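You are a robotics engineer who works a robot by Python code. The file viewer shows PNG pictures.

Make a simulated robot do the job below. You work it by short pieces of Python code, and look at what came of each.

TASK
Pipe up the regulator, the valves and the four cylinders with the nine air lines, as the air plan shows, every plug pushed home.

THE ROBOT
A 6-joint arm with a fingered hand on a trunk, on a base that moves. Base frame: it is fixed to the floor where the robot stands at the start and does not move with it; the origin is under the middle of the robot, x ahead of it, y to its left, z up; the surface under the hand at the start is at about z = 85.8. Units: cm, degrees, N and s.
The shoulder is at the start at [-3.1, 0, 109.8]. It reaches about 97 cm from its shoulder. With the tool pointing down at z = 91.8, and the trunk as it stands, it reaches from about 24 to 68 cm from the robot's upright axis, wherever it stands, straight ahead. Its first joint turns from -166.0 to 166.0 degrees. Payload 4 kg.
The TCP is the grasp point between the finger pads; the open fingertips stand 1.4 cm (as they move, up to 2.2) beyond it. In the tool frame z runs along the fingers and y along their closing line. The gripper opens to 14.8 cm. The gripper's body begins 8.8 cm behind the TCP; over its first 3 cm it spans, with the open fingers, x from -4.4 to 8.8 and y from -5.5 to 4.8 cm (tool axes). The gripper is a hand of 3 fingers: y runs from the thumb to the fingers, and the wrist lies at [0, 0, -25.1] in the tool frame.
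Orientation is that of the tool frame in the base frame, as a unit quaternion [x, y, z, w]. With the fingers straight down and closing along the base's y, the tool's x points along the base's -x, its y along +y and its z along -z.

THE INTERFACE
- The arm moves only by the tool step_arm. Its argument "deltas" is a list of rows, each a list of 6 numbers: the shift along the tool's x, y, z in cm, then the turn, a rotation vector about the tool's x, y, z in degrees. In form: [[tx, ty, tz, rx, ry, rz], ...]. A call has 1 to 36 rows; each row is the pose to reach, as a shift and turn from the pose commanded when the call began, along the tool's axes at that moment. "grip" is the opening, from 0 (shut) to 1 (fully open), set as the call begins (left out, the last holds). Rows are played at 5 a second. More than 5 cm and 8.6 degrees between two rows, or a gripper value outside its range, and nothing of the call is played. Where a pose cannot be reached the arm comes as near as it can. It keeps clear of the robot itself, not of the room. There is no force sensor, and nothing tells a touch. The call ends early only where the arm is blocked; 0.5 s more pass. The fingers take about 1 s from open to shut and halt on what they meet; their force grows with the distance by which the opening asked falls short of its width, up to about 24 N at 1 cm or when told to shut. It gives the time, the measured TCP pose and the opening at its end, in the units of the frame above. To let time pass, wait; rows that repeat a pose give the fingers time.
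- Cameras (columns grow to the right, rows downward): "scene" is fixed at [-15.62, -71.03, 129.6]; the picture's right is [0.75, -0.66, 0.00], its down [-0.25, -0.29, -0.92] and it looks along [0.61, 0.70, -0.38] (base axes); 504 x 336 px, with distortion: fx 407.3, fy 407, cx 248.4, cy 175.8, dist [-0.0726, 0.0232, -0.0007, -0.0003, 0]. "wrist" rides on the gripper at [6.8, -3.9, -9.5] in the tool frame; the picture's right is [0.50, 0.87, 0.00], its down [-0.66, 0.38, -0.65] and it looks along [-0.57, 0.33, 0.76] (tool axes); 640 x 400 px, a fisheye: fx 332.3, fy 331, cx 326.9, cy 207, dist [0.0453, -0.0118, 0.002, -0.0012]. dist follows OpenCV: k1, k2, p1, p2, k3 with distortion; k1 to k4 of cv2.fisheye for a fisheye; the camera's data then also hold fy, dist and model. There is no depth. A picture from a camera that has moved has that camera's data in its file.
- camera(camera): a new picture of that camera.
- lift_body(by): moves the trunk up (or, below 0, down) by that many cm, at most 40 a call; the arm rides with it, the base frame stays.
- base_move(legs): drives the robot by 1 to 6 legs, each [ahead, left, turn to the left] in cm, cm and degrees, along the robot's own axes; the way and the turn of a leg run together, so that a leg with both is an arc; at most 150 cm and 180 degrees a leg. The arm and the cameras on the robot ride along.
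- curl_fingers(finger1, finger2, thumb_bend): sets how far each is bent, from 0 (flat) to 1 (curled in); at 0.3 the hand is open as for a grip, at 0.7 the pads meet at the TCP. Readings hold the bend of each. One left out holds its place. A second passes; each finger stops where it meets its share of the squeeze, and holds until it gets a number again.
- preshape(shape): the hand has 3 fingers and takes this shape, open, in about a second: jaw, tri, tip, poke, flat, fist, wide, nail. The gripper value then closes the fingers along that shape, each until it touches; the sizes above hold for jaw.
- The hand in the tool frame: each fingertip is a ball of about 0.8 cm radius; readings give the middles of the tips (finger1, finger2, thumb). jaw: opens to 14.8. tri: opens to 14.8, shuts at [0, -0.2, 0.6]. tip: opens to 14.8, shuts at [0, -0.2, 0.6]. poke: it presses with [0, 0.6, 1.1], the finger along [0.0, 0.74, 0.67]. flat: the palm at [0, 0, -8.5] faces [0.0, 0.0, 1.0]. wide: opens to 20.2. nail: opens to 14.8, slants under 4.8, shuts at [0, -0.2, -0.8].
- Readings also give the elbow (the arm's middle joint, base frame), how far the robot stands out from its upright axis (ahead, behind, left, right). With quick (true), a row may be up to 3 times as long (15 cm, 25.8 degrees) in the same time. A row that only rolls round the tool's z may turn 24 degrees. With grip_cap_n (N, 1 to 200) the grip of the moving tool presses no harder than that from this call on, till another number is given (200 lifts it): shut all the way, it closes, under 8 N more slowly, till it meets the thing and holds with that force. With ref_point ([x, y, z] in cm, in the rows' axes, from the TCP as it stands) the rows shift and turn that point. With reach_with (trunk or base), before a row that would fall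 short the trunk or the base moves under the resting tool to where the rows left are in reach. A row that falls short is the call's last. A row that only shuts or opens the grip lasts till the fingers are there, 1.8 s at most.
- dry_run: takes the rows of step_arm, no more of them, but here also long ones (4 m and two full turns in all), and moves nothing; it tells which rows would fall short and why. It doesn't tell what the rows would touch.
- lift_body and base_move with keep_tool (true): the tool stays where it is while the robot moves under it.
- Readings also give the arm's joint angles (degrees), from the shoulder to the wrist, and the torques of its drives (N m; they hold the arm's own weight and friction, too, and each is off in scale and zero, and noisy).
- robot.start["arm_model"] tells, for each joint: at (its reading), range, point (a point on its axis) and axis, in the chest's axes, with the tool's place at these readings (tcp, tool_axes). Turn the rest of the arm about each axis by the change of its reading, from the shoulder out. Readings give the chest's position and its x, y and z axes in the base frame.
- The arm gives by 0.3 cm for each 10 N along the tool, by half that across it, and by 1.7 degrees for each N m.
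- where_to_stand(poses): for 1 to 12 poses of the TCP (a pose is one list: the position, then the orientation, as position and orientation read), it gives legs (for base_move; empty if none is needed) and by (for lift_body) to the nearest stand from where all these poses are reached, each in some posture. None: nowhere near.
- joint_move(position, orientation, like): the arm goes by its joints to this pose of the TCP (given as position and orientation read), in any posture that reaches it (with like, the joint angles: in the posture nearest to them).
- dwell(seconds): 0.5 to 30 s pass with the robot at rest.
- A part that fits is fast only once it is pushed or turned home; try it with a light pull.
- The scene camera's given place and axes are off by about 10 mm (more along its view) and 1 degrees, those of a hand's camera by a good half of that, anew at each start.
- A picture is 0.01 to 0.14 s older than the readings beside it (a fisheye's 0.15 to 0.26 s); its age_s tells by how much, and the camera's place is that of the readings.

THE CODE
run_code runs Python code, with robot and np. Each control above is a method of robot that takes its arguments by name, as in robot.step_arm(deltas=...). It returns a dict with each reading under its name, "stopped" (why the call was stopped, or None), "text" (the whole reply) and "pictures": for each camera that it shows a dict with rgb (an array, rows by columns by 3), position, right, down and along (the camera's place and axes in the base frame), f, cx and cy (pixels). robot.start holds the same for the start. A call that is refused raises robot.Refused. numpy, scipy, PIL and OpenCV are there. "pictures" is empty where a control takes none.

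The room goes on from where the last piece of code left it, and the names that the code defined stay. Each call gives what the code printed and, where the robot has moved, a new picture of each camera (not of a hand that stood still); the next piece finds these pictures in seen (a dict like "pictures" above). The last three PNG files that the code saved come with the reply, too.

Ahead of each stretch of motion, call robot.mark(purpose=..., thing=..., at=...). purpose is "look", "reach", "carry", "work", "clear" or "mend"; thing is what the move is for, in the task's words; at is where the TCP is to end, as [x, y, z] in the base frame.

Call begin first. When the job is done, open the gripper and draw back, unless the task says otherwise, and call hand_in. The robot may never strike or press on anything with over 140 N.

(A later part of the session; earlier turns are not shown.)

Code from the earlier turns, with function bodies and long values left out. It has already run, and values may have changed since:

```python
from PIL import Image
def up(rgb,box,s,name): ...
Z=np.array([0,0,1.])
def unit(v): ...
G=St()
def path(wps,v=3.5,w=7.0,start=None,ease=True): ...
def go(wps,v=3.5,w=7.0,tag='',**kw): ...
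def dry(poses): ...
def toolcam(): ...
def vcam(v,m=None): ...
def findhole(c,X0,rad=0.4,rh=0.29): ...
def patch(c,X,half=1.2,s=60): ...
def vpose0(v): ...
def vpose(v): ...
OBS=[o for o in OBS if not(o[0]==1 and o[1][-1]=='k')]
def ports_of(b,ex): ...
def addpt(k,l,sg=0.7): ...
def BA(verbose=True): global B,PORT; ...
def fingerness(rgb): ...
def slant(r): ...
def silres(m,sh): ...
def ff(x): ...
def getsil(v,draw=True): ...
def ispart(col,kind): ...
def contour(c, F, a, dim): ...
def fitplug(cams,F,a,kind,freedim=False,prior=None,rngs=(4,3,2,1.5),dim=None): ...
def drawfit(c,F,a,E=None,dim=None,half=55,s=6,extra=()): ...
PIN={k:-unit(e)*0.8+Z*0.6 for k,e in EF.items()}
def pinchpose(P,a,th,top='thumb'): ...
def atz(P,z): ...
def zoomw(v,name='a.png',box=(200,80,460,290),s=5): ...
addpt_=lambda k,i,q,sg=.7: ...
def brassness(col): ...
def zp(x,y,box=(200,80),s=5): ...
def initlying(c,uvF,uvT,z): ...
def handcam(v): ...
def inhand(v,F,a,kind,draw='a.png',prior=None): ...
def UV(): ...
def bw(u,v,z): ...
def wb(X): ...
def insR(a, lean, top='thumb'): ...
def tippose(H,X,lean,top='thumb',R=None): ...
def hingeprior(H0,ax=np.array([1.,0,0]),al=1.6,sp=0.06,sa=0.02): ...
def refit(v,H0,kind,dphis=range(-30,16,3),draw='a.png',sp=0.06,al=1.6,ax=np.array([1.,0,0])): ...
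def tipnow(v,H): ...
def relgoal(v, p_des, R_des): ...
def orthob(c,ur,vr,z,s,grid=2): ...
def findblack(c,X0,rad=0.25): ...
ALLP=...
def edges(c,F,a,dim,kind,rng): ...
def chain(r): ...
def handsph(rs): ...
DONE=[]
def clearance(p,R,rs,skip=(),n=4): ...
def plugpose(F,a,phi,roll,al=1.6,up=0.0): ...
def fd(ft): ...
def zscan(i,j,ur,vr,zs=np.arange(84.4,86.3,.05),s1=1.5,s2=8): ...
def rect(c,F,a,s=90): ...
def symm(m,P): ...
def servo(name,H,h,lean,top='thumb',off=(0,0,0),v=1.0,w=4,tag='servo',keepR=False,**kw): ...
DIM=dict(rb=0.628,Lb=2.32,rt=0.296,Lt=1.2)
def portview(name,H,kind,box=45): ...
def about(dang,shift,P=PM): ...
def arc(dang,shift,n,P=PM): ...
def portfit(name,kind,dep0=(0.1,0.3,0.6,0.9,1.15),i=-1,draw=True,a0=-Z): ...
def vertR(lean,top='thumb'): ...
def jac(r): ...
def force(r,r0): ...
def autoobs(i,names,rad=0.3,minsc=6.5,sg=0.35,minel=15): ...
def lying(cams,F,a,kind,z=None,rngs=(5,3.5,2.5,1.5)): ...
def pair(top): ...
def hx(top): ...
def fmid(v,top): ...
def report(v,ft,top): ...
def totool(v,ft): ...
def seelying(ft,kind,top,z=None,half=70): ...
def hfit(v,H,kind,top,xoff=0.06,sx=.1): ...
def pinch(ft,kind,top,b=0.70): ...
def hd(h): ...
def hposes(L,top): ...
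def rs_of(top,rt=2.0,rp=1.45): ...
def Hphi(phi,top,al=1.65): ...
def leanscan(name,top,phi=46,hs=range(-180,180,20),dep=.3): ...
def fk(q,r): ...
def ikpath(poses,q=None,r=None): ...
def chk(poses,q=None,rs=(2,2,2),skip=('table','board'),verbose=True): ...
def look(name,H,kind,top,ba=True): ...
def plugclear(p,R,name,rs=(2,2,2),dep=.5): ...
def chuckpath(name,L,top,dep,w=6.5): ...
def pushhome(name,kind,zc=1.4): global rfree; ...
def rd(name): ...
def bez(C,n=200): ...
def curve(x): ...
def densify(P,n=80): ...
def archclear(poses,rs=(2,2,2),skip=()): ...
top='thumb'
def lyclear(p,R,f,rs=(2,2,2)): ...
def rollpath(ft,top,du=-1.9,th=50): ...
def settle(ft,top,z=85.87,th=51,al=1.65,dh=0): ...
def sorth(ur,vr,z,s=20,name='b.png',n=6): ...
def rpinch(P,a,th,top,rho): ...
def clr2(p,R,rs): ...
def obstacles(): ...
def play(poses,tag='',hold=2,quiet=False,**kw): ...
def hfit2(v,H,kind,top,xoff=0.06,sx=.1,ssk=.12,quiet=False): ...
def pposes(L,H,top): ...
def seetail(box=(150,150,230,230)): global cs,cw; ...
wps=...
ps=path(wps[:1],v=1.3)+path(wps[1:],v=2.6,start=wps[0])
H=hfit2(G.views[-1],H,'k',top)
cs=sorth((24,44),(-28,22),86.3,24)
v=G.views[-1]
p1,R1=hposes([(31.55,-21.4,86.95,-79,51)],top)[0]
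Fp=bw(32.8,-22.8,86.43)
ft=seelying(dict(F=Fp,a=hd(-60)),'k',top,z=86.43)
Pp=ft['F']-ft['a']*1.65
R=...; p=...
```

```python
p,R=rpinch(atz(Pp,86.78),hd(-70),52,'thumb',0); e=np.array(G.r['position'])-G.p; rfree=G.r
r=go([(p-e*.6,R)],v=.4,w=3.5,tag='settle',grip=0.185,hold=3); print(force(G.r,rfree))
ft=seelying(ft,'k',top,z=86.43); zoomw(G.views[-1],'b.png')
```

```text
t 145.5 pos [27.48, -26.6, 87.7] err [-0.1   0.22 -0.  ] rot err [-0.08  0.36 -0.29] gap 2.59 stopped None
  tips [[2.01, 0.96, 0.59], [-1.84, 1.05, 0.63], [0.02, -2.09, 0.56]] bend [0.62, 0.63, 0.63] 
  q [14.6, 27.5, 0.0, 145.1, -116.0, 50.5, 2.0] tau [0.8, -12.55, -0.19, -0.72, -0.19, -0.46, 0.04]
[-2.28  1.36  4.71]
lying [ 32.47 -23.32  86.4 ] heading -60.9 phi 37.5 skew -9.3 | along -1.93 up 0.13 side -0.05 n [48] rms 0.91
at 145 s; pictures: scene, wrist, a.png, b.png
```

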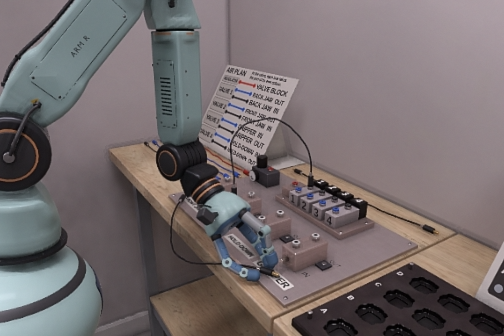

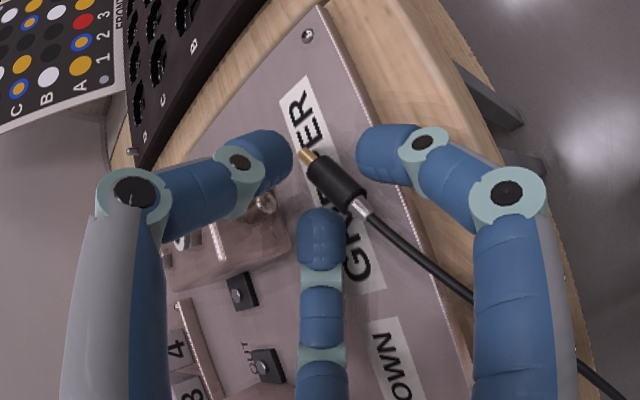

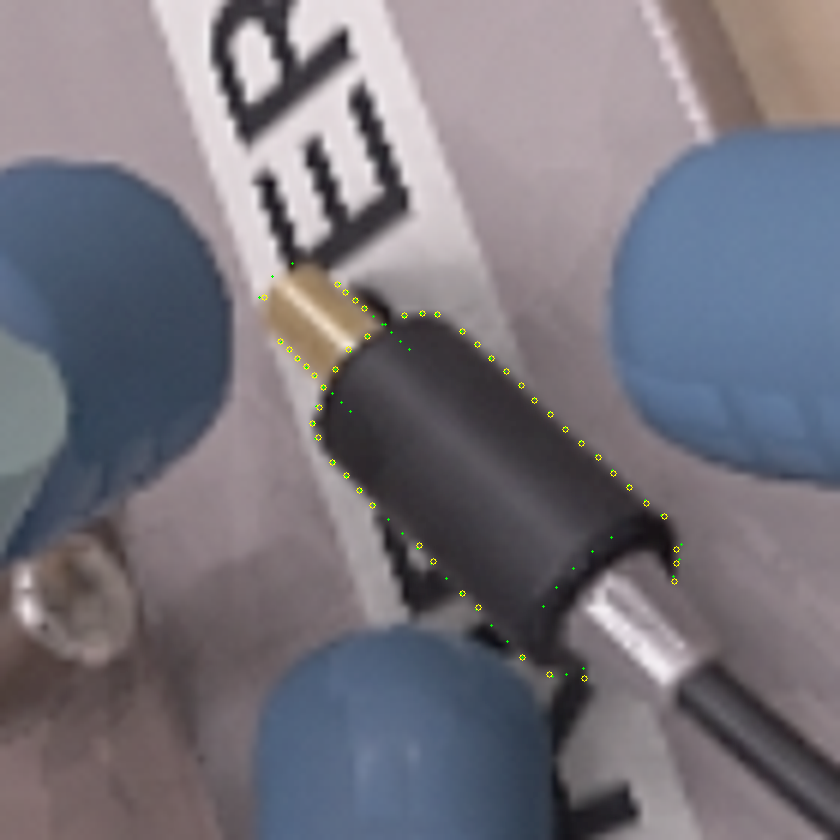

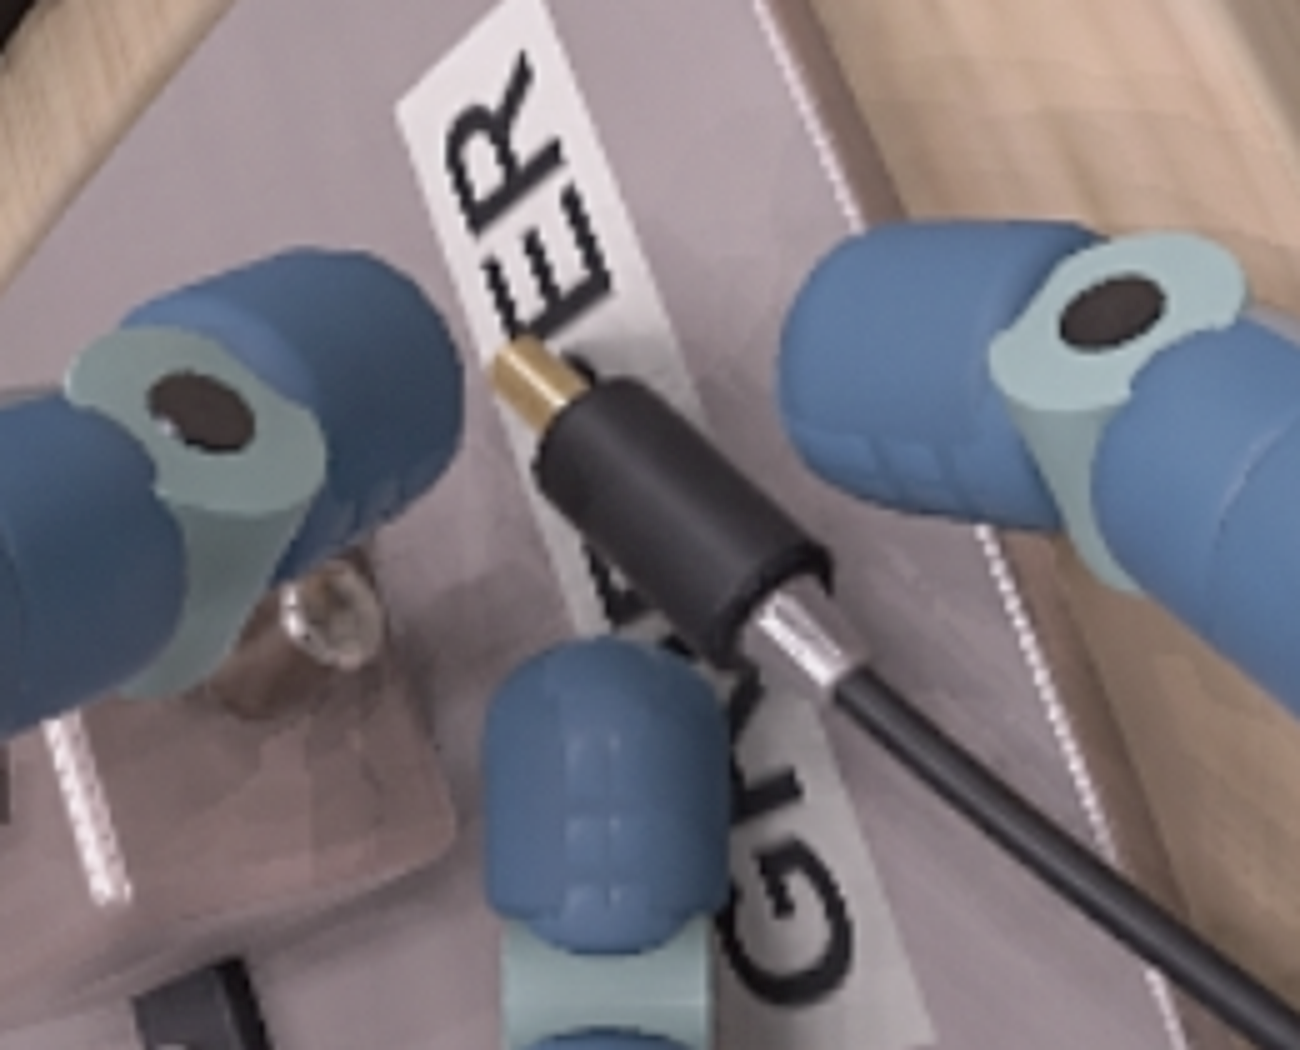

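```python
r=play([(G.p-Z*.1+ft['a']*.06,G.R)],tag='narrow',grip=0.15,hold=2); print(force(G.r,rfree))
ft=seelying(ft,'k',top,z=86.43)
H=pinch(ft,'k',top); zoomw(G.views[-1],'b.png')
```

```text
t 146.6 pos [27.59, -26.91, 87.68] err [-0.01 -0.03  0.08] rot err [-0.23  0.29 -0.14] gap 2.22 stopped None
  tips [[1.61, 0.8, 0.51], [-1.62, 0.83, 0.46], [-0.02, -1.91, 0.66]] bend [0.65, 0.65, 0.64] 
  q [15.0, 27.9, 0.0, 145.0, -116.8, 50.6, 2.6] tau [0.44, -13.22, 0.02, -0.25, 0.0, -0.17, -0.01]
[-0.68 -0.54  1.43]
lying [ 32.6  -23.51  86.43] heading -59.9 phi 37.5 skew -10.2 | along -1.93 up 0.27 side 0.08 n [45] rms 0.85
t 147.5 pos [27.54, -26.94, 87.58] err [-0.06 -0.06 -0.02] rot err [-0.08  0.3  -0.14] gap 1.31 stopped None
  tips [[1.27, 0.61, 0.73], [-1.28, 0.59, 0.7], [-0.02, -1.91, 0.66]] bend [0.66, 0.66, 0.64] 
  q [15.0, 27.9, 0.0, 145.0, -116.8, 50.6, 2.6] tau [0.96, -14.21, -0.26, -0.54, -0.11, 0.46, 0.06]
in hand F [-0.21 -0.32  2.32] a [-0.17 -0.56  0.81] phi 34.6 skew -9.8 | along -1.85 up 0.16 side 0.10 n [36] rms 0.29
at 148 s; pictures: scene, wrist, a.png, b.png
```

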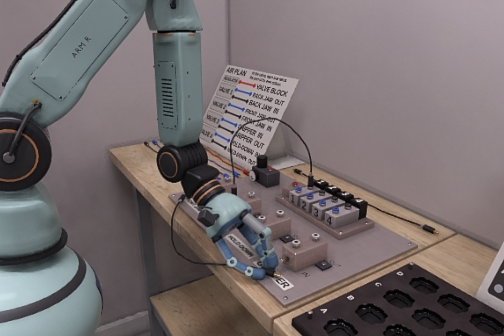

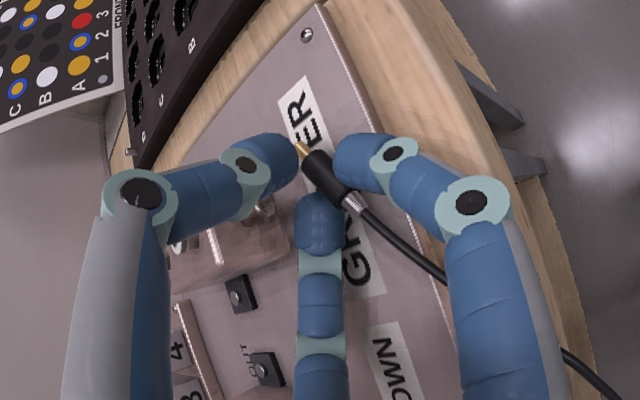

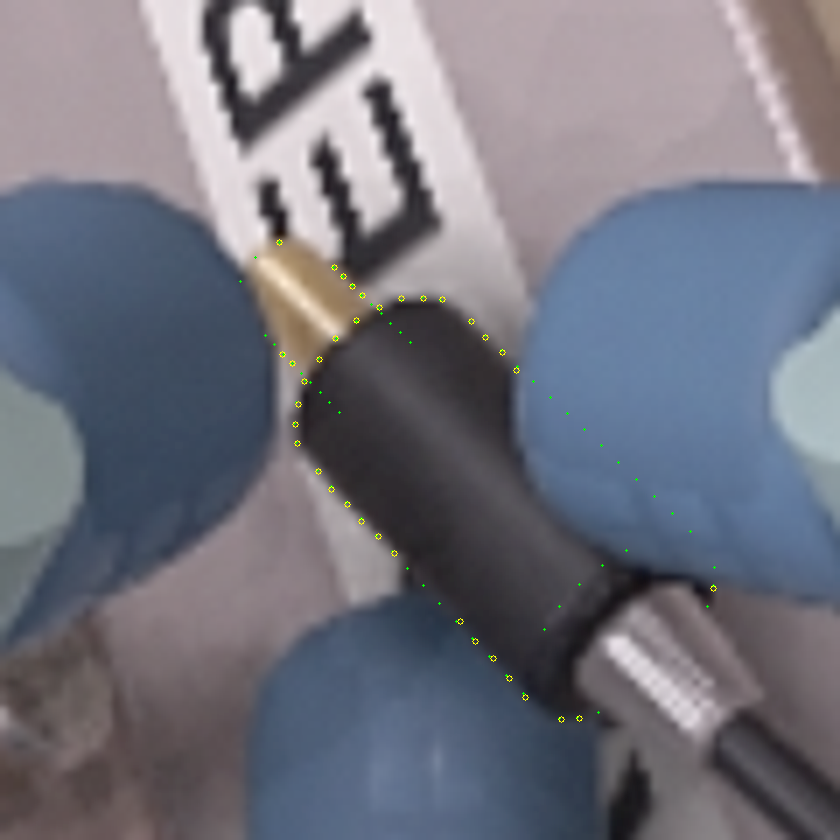

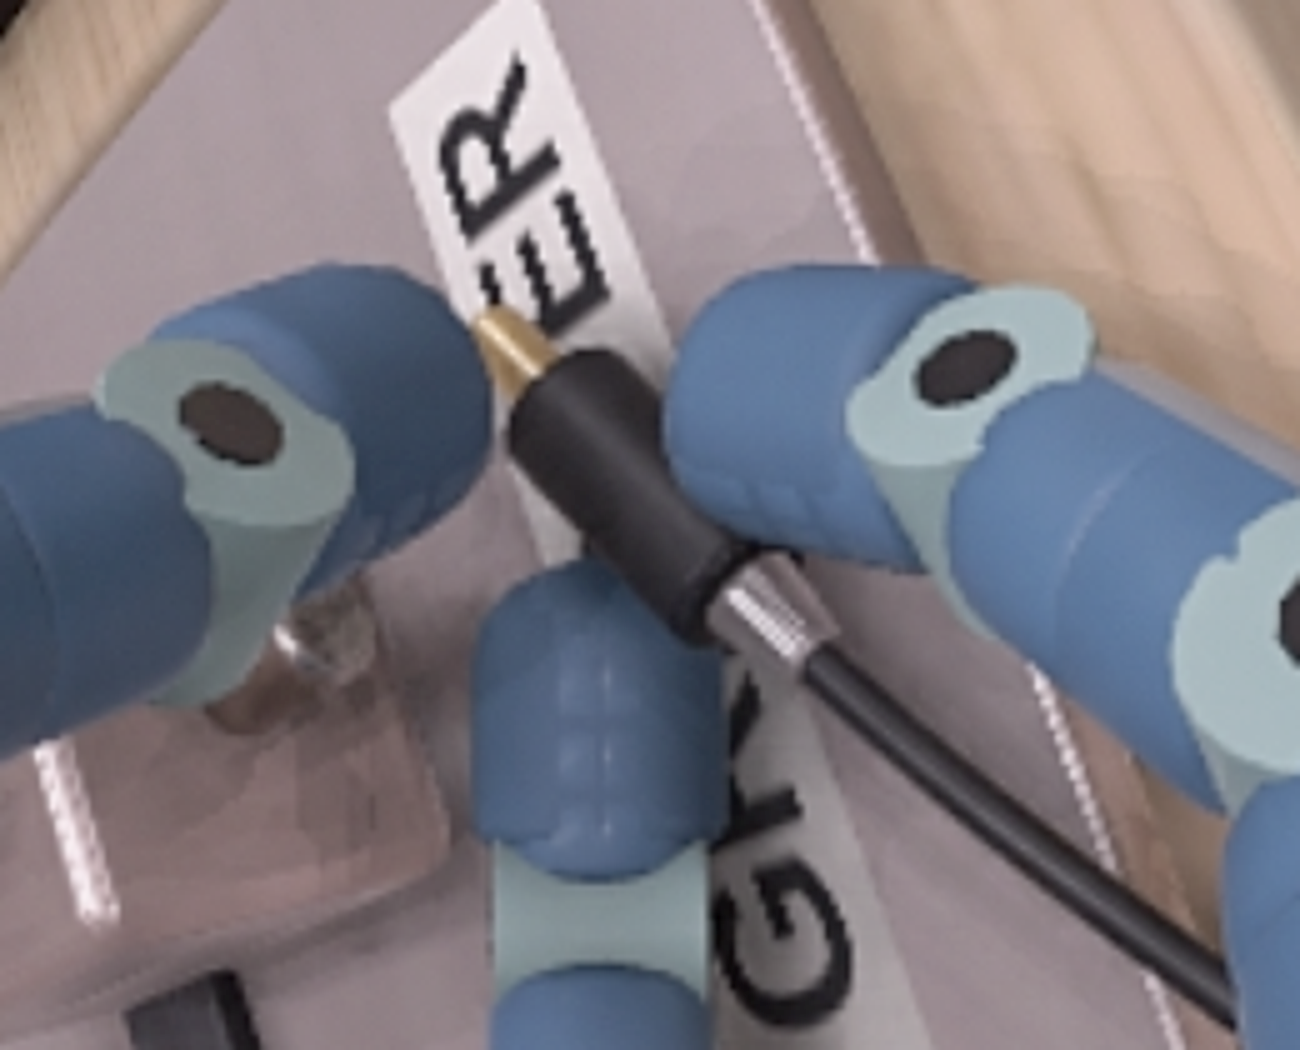

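```python
wps=pposes([(31.8,-23,88.6,-76,51),(30,-27,91.5,-90,46),(26,-30.3,93,-102,43)],H,top)
ps=path(wps,v=1.5,w=5); Q=chk(ps,rs=rs_of(top)); print(Q[:,3].round(0)); t_=dry(ps); print(t_)
if t_.startswith('every') and Q[:,3].max()<146.3:
    robot.mark(purpose='carry',thing='black air line to GRIPPER OUT',at=tippose(H,PORT['GRout']+Z*1.3,hd(-80),top)[0].tolist())
    r=play(ps,tag='carry',hold=2)
    H=hfit2(G.views[-1],H,'k',top,ssk=.04); cs=sorth((24,44),(-24,22),86.4,26); up(cs['rgb'],(140,130,340,300),6,'c.png')
```

```text
rows 10 end q [ 32.  16.   0. 134. -72.  40. -35.] min margin [132.  92.  99.   3.  51.  66. 137.] min q6 40 max step 8 err 0.01 clear ((0.36, 'f2.2', 'GRrod'), 1)
[144. 142. 140. 139. 137. 136. 135. 134. 134. 134.]
every row is in reach
fingertips at the last pose, as now bent (base frame): [[19.5, -33.6, 93.2], [22.0, -34.6, 93.2], [20.1, -35.7, 95.0]]
t 150.0 pos [20.64, -33.94, 94.15] err [-0.12  0.07  0.02] rot err [ 0.16  0.24 -0.12] gap 1.36 stopped None
  tips [[1.32, 0.64, 0.67], [-1.3, 0.73, 0.86], [-0.02, -1.91, 0.66]] bend [0.66, 0.66, 0.64] 
  q [31.8, 15.4, 0.0, 133.9, -71.7, 40.0, -35.9] tau [0.68, -13.85, -0.05, -3.49, -0.41, 0.65, 0.03]
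in hand F [-0.2  -0.17  2.45] a [-0.17 -0.56  0.81] phi 34.5 skew -9.7 | along -1.88 up 0.25 side 0.11 n [36] rms 1.33
at 150 s; pictures: scene, wrist, b.png, c.png
```

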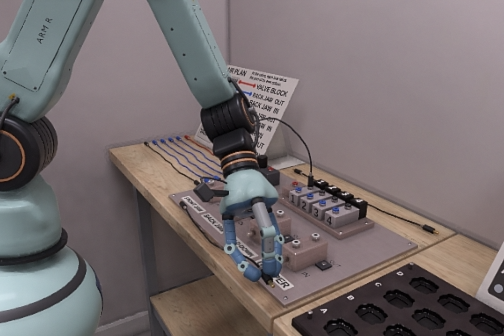

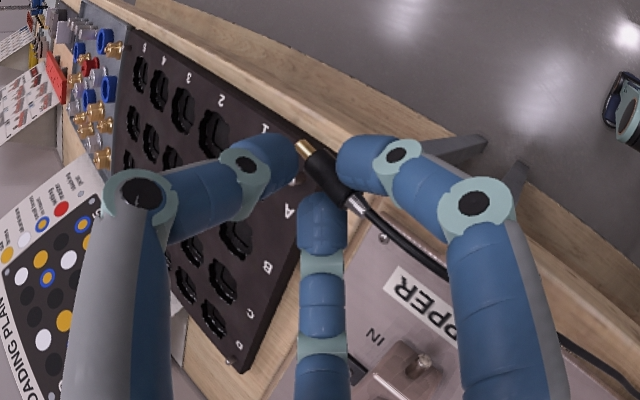

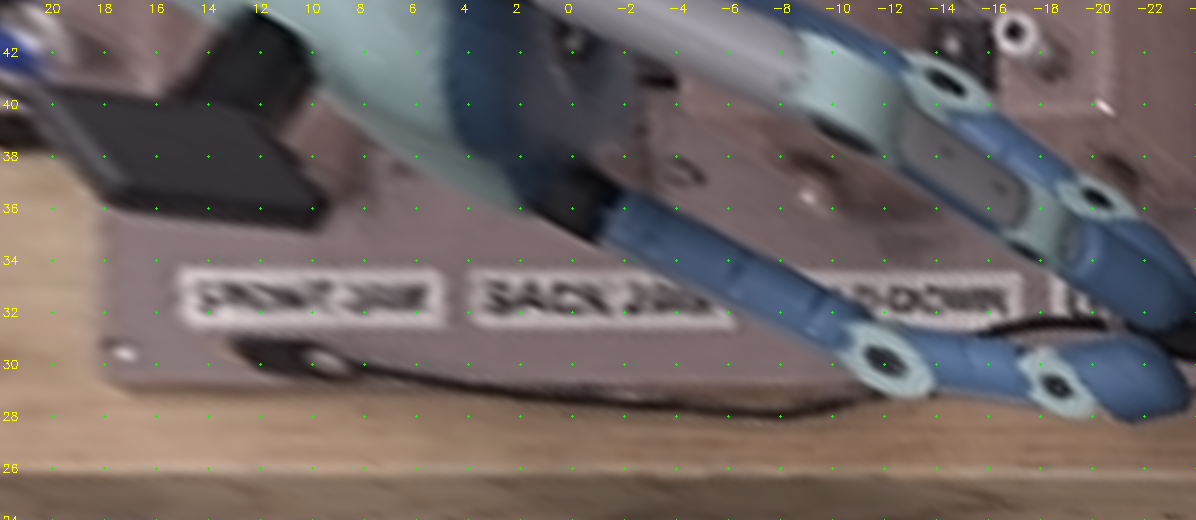

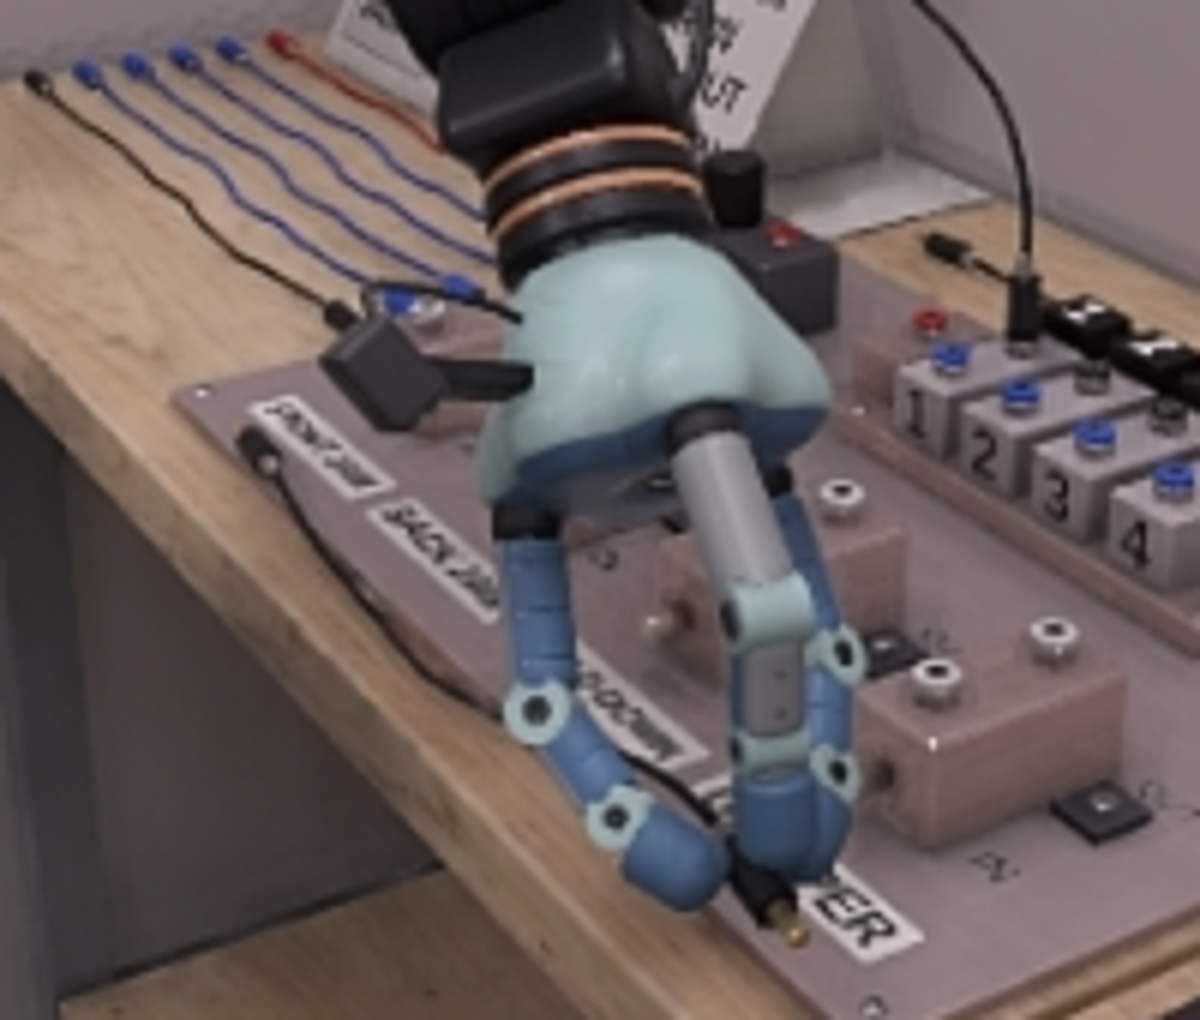

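```python
L=-82; H=dict(H,F=np.array([-.2,-.27,2.36]))
wps=pposes([(28,-27.5,99.5,-98,34),(35,-26,101,-92,12)],H,top)+[tippose(H,PORT['GRout']+bw(-1.5,-.5,4.5),hd(L),top),tippose(H,PORT['GRout']+Z*1.5,hd(L),top)]
ps=path(wps,v=2.2,w=6); Q=chk(ps,rs=rs_of(top)); print(archclear(ps)); t_=dry(ps); print(t_)
def look(name,H,kind,top,ba=True,ssk=.04):
    i=len(G.views)-1
    if ba:
        t=autoobs(i,[k for k in ALLP if k not in DONE],.25,minel=12); BA(False); Image.fromarray(t).save('c.png')
    H=hfit2(G.views[i],H,kind,top,ssk=ssk); portview(name,H,kind); return H
if t_.startswith('every'):
    r=play(ps,tag='hover GRout',hold=3); H=look('GRout',H,'k',top); cs=sorth((24,44),(-24,22),86.4,26)
```

```text
rows 18 end q [  45.   46.    0.   66.   21.   94. -143.] min margin [118.  72.  99.  13.  95.  19.  28.] min q6 39 max step 14 err 0.01 clear ((2.81, 'th.2', 'c_GRout'), 17)
[(17.1, 'wrist', 'K1', 0)]
every row is in reach
fingertips at the last pose, as now bent (base frame): [[37.1, -29.8, 95.6], [39.6, -29.6, 95.1], [38.3, -31.9, 94.0]]
t 154.3 pos [38.6, -30.66, 95.45] err [ 0.12 -0.02 -0.13] rot err [ 0.31  0.13 -0.22] gap 1.37 stopped None
  tips [[1.21, 0.67, 0.7], [-1.3, 0.73, 0.86], [-0.02, -1.91, 0.66]] bend [0.66, 0.66, 0.64] 
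  q [44.8, 46.8, 0.0, 65.8, 20.6, 94.8, -142.7] tau [3.02, -24.61, -0.2, -5.8, 0.18, 0.41, 0.04]
in hand F [-0.14 -0.45  2.25] a [-0.12 -0.71  0.69] phi 45.8 skew -7.1 | along -1.85 up 0.25 side 0.13 n [40] rms 0.56
tip-port (u,v,z) [ 0.13 -0.34  1.4 ] axis [ 0.01 -0.19 -0.98] tilt 11.2
at 154 s; pictures: scene, wrist, c.png, a.png, b.png
```

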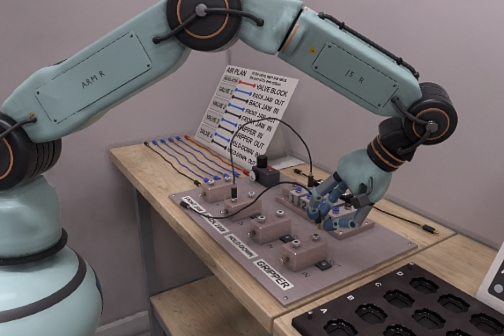

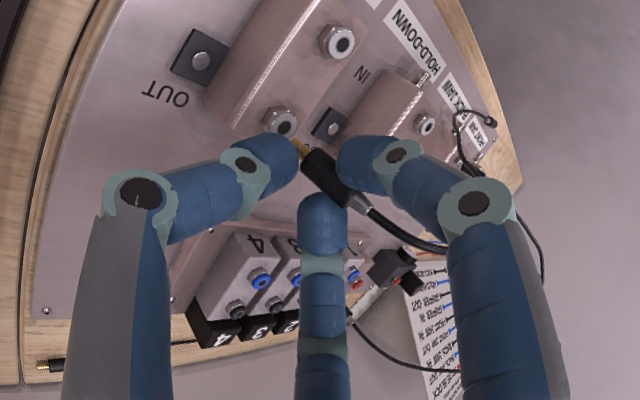

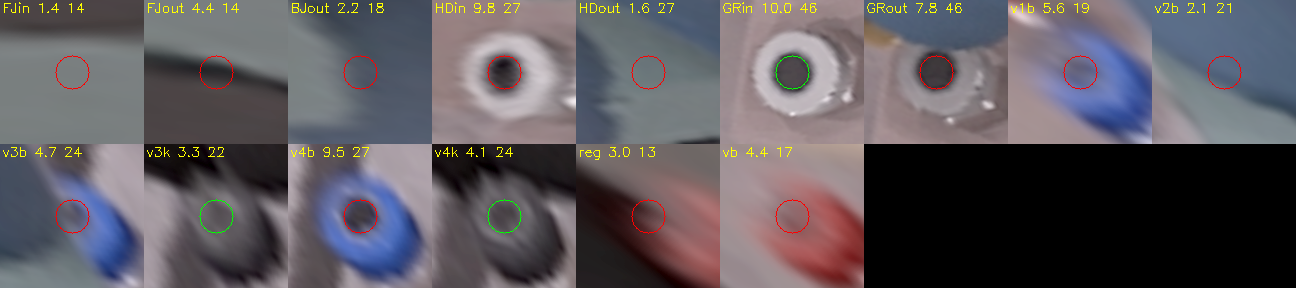

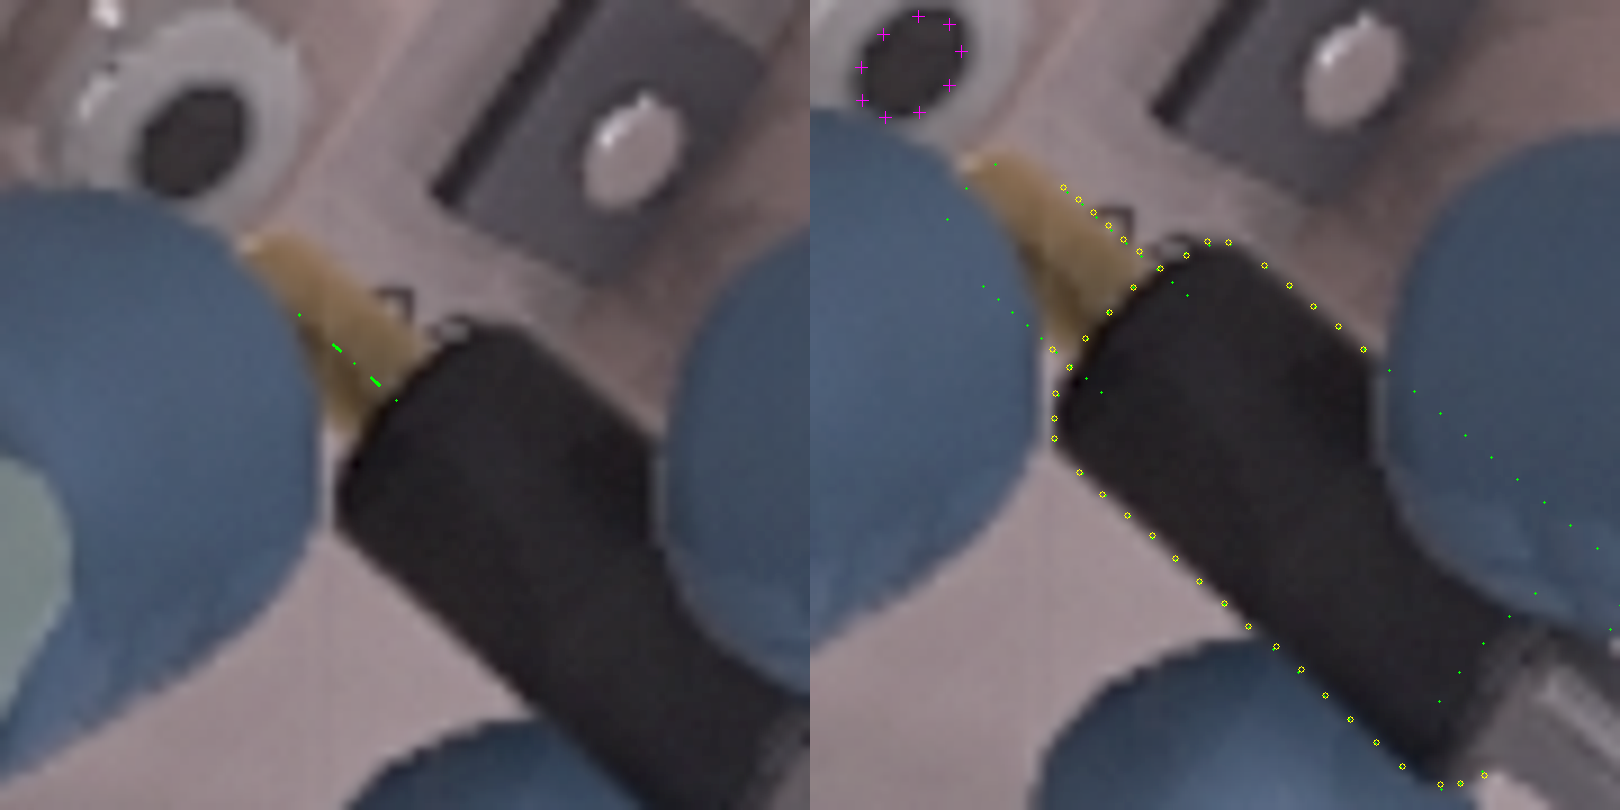

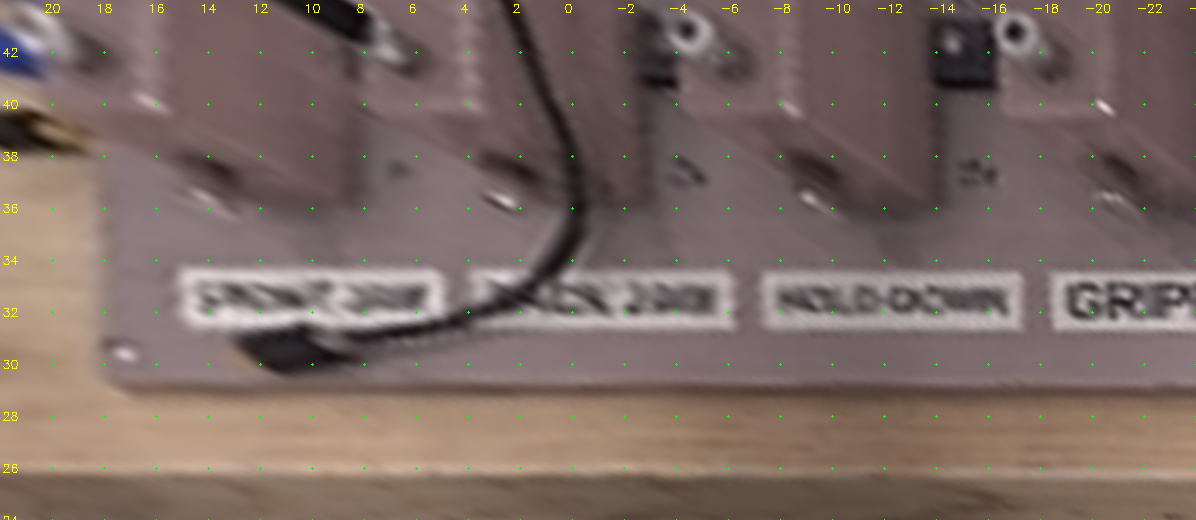

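```python
i=len(G.views)-1; t=autoobs(i,[k for k in ALLP if k not in DONE],.4,minel=20); print([o[1] for o in OBS if o[0]==i]); BA(False); U,V=UV(); print(G.views[i]['d']); T=portview('GRout',H,'k')
L=-88
p,R=tippose(H,PORT['GRout']+Z*.7,hd(L),top); ps=path([relgoal(G.views[-1],p,R)],v=1,w=4); Q=chk(ps,rs=rs_of(top,1.95))
print(clearance(*tippose(H,PORT['GRout']-Z*.4,hd(L),top),rs_of(top,1.95),n=3))
r=play(ps,tag='servo',hold=3); H=look('GRout',H,'k',top); zoomw(G.views[-1],'b.png')
```

```text
['HDin', 'GRin', 'v3k', 'v4k']
[-0.01  0.    0.1   0.08 -0.01  0.05]
tip-port (u,v,z) [ 0.12 -0.37  1.42] axis [ 0.01 -0.19 -0.98] tilt 11.2
rows 5 end q [  49.   52.    0.   63.   30.  100. -144.] min margin [115.  66.  99.  61. 134.  15.  28.] min q6 95 max step 2 err 0.01 clear ((1.86, 'th.2', 'c_GRout'), 4)
[(1.0, 'th.2', 'c_GRout'), (1.12, 'th.2', 'GR'), (3.32, 'f1.2', 'c_GRin')]
t 156.2 pos [38.25, -30.91, 94.63] err [ 0.07 -0.01 -0.05] rot err [-0.05  0.31 -0.07] gap 1.37 stopped None
  tips [[1.21, 0.67, 0.7], [-1.3, 0.73, 0.86], [-0.02, -1.91, 0.66]] bend [0.66, 0.66, 0.64] 
  q [48.9, 52.0, 0.0, 62.9, 29.5, 100.3, -143.4] tau [2.51, -24.38, 0.01, -6.65, 0.32, 0.65, 0.07]
in hand F [-0.12 -0.53  2.18] a [-0.1  -0.77  0.63] phi 51.1 skew -5.5 | along -1.83 up 0.31 side 0.10 n [39] rms 0.42
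tip-port (u,v,z) [-0.1  -0.35  0.69] axis [-0.01 -0.1  -0.99] tilt 5.9
at 156 s; pictures: scene, wrist, c.png, a.png, b.png
```

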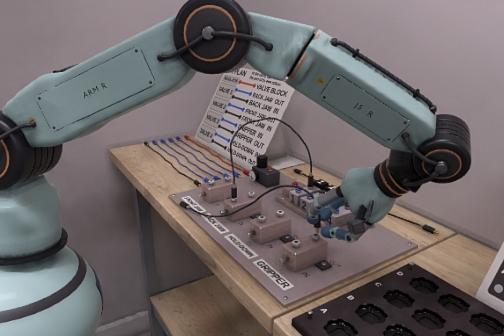

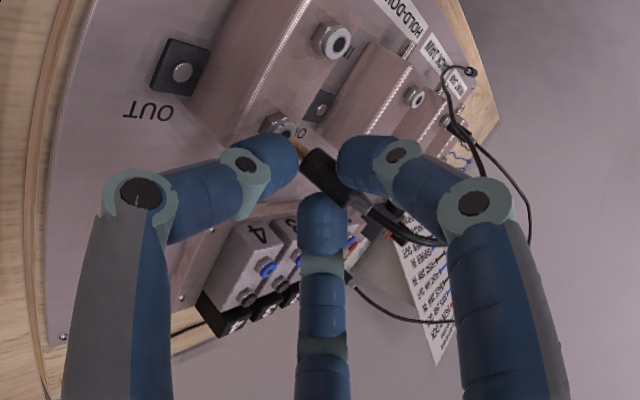

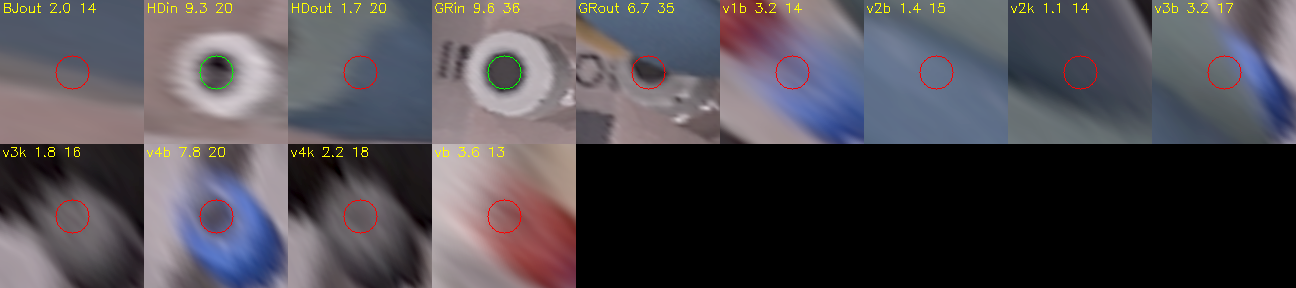

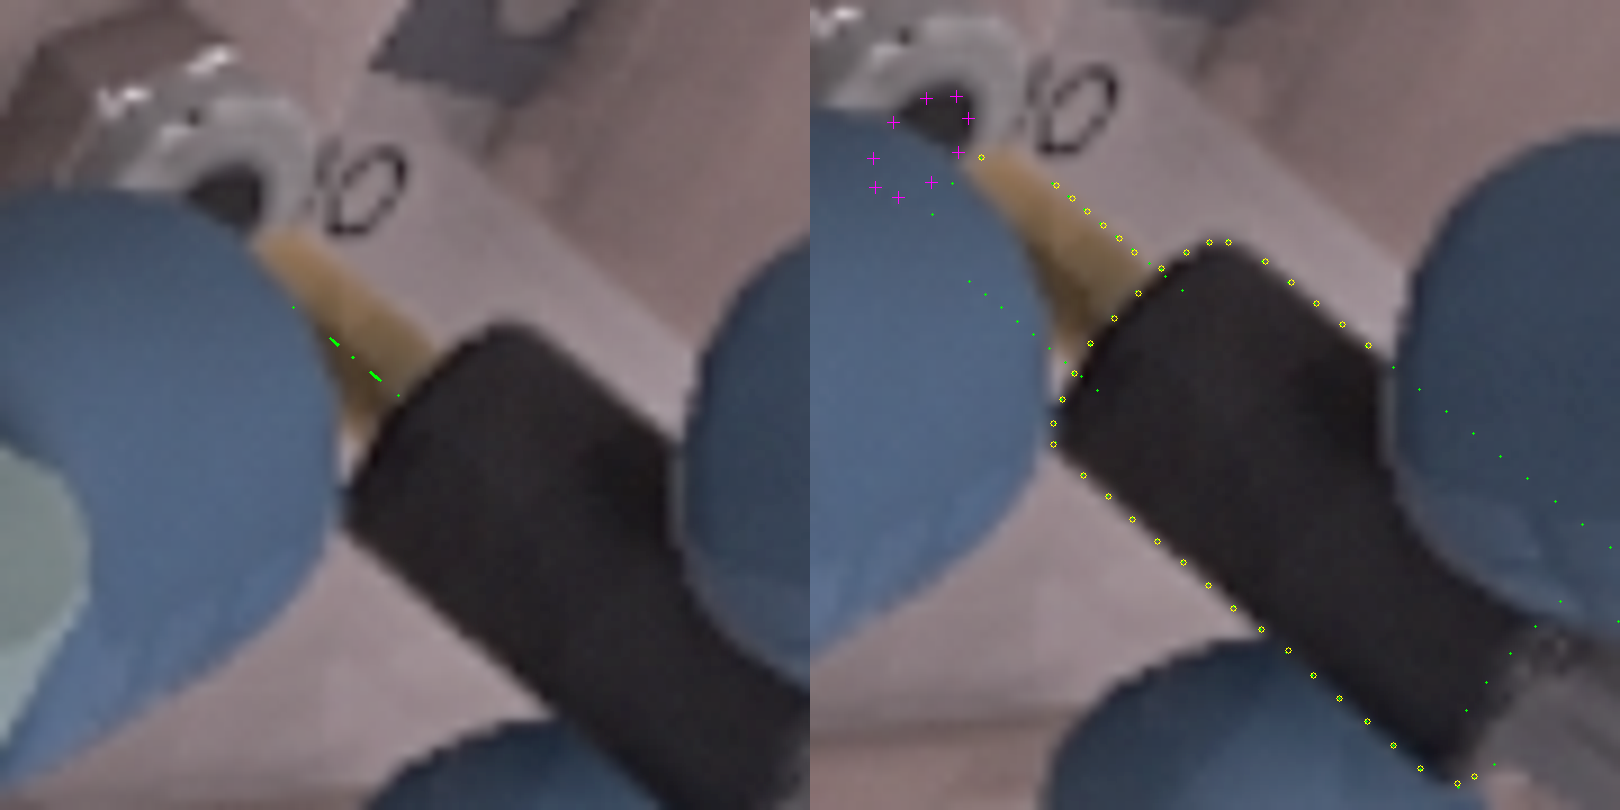

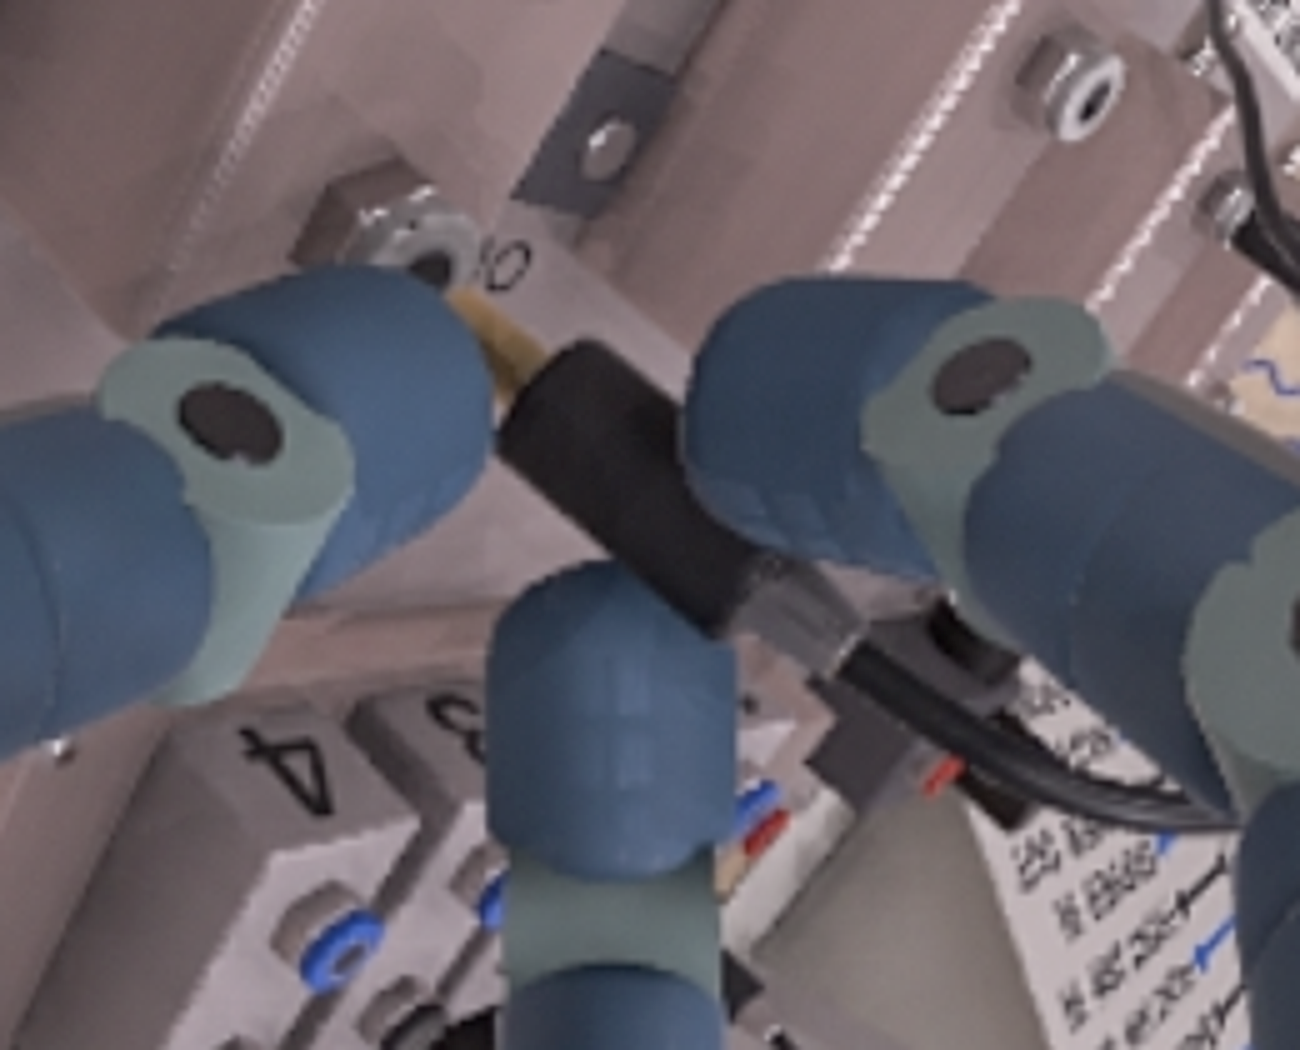

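```python
def enter(name,H,over=.08,dz=-.07,back=.45,off=(0,0,0),hold=3,v=.45):
    vw=G.views[-1]; p,R=vpose(vw); T=p+R.apply(H['F']+H['a']*DIM['Lt']); d=unit(T-vcam(vw)['position']); P=PORT[name]+bw(*off)
    wps=[(G.p+(P-d*back-T),G.R),(G.p+(P+d*over+Z*dz-T),G.R)]
    if (T-P)[2]<back*.6: wps=wps[1:]
    print('ray',wb(d)); return play(path(wps,v=v,ease=False),tag='enter',hold=hold)
rfree=G.r
robot.mark(purpose='work',thing='black air line plug into GRIPPER OUT',at=(G.p+bw(.1,.35,-1.1)).tolist())
r=enter('GRout',H); print(force(G.r,rfree)); H=look('GRout',H,'k',top); zoomw(G.views[-1],'b.png')
```

```text
ray [ 0.29  0.78 -0.55]
t 157.5 pos [38.43, -30.5, 93.8] err [ 0.06  0.02 -0.07] rot err [-0.04  0.27  0.03] gap 1.37 stopped None
  tips [[1.21, 0.67, 0.7], [-1.3, 0.73, 0.86], [-0.02, -1.91, 0.66]] bend [0.66, 0.66, 0.64] 
  q [48.5, 52.3, 0.0, 63.8, 29.6, 99.1, -143.6] tau [2.98, -25.15, -0.05, -6.18, 0.3, 0.62, 0.04]
[ 0.07  0.35 -0.22]
in hand F [-0.1  -0.53  2.15] a [-0.1  -0.77  0.63] phi 50.5 skew -5.5 | along -1.82 up 0.28 side 0.12 n [40] rms 0.38
tip-port (u,v,z) [-0.02  0.05 -0.08] axis [-0.01 -0.09 -1.  ] tilt 5.4
at 158 s; pictures: scene, wrist, c.png, a.png, b.png
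```

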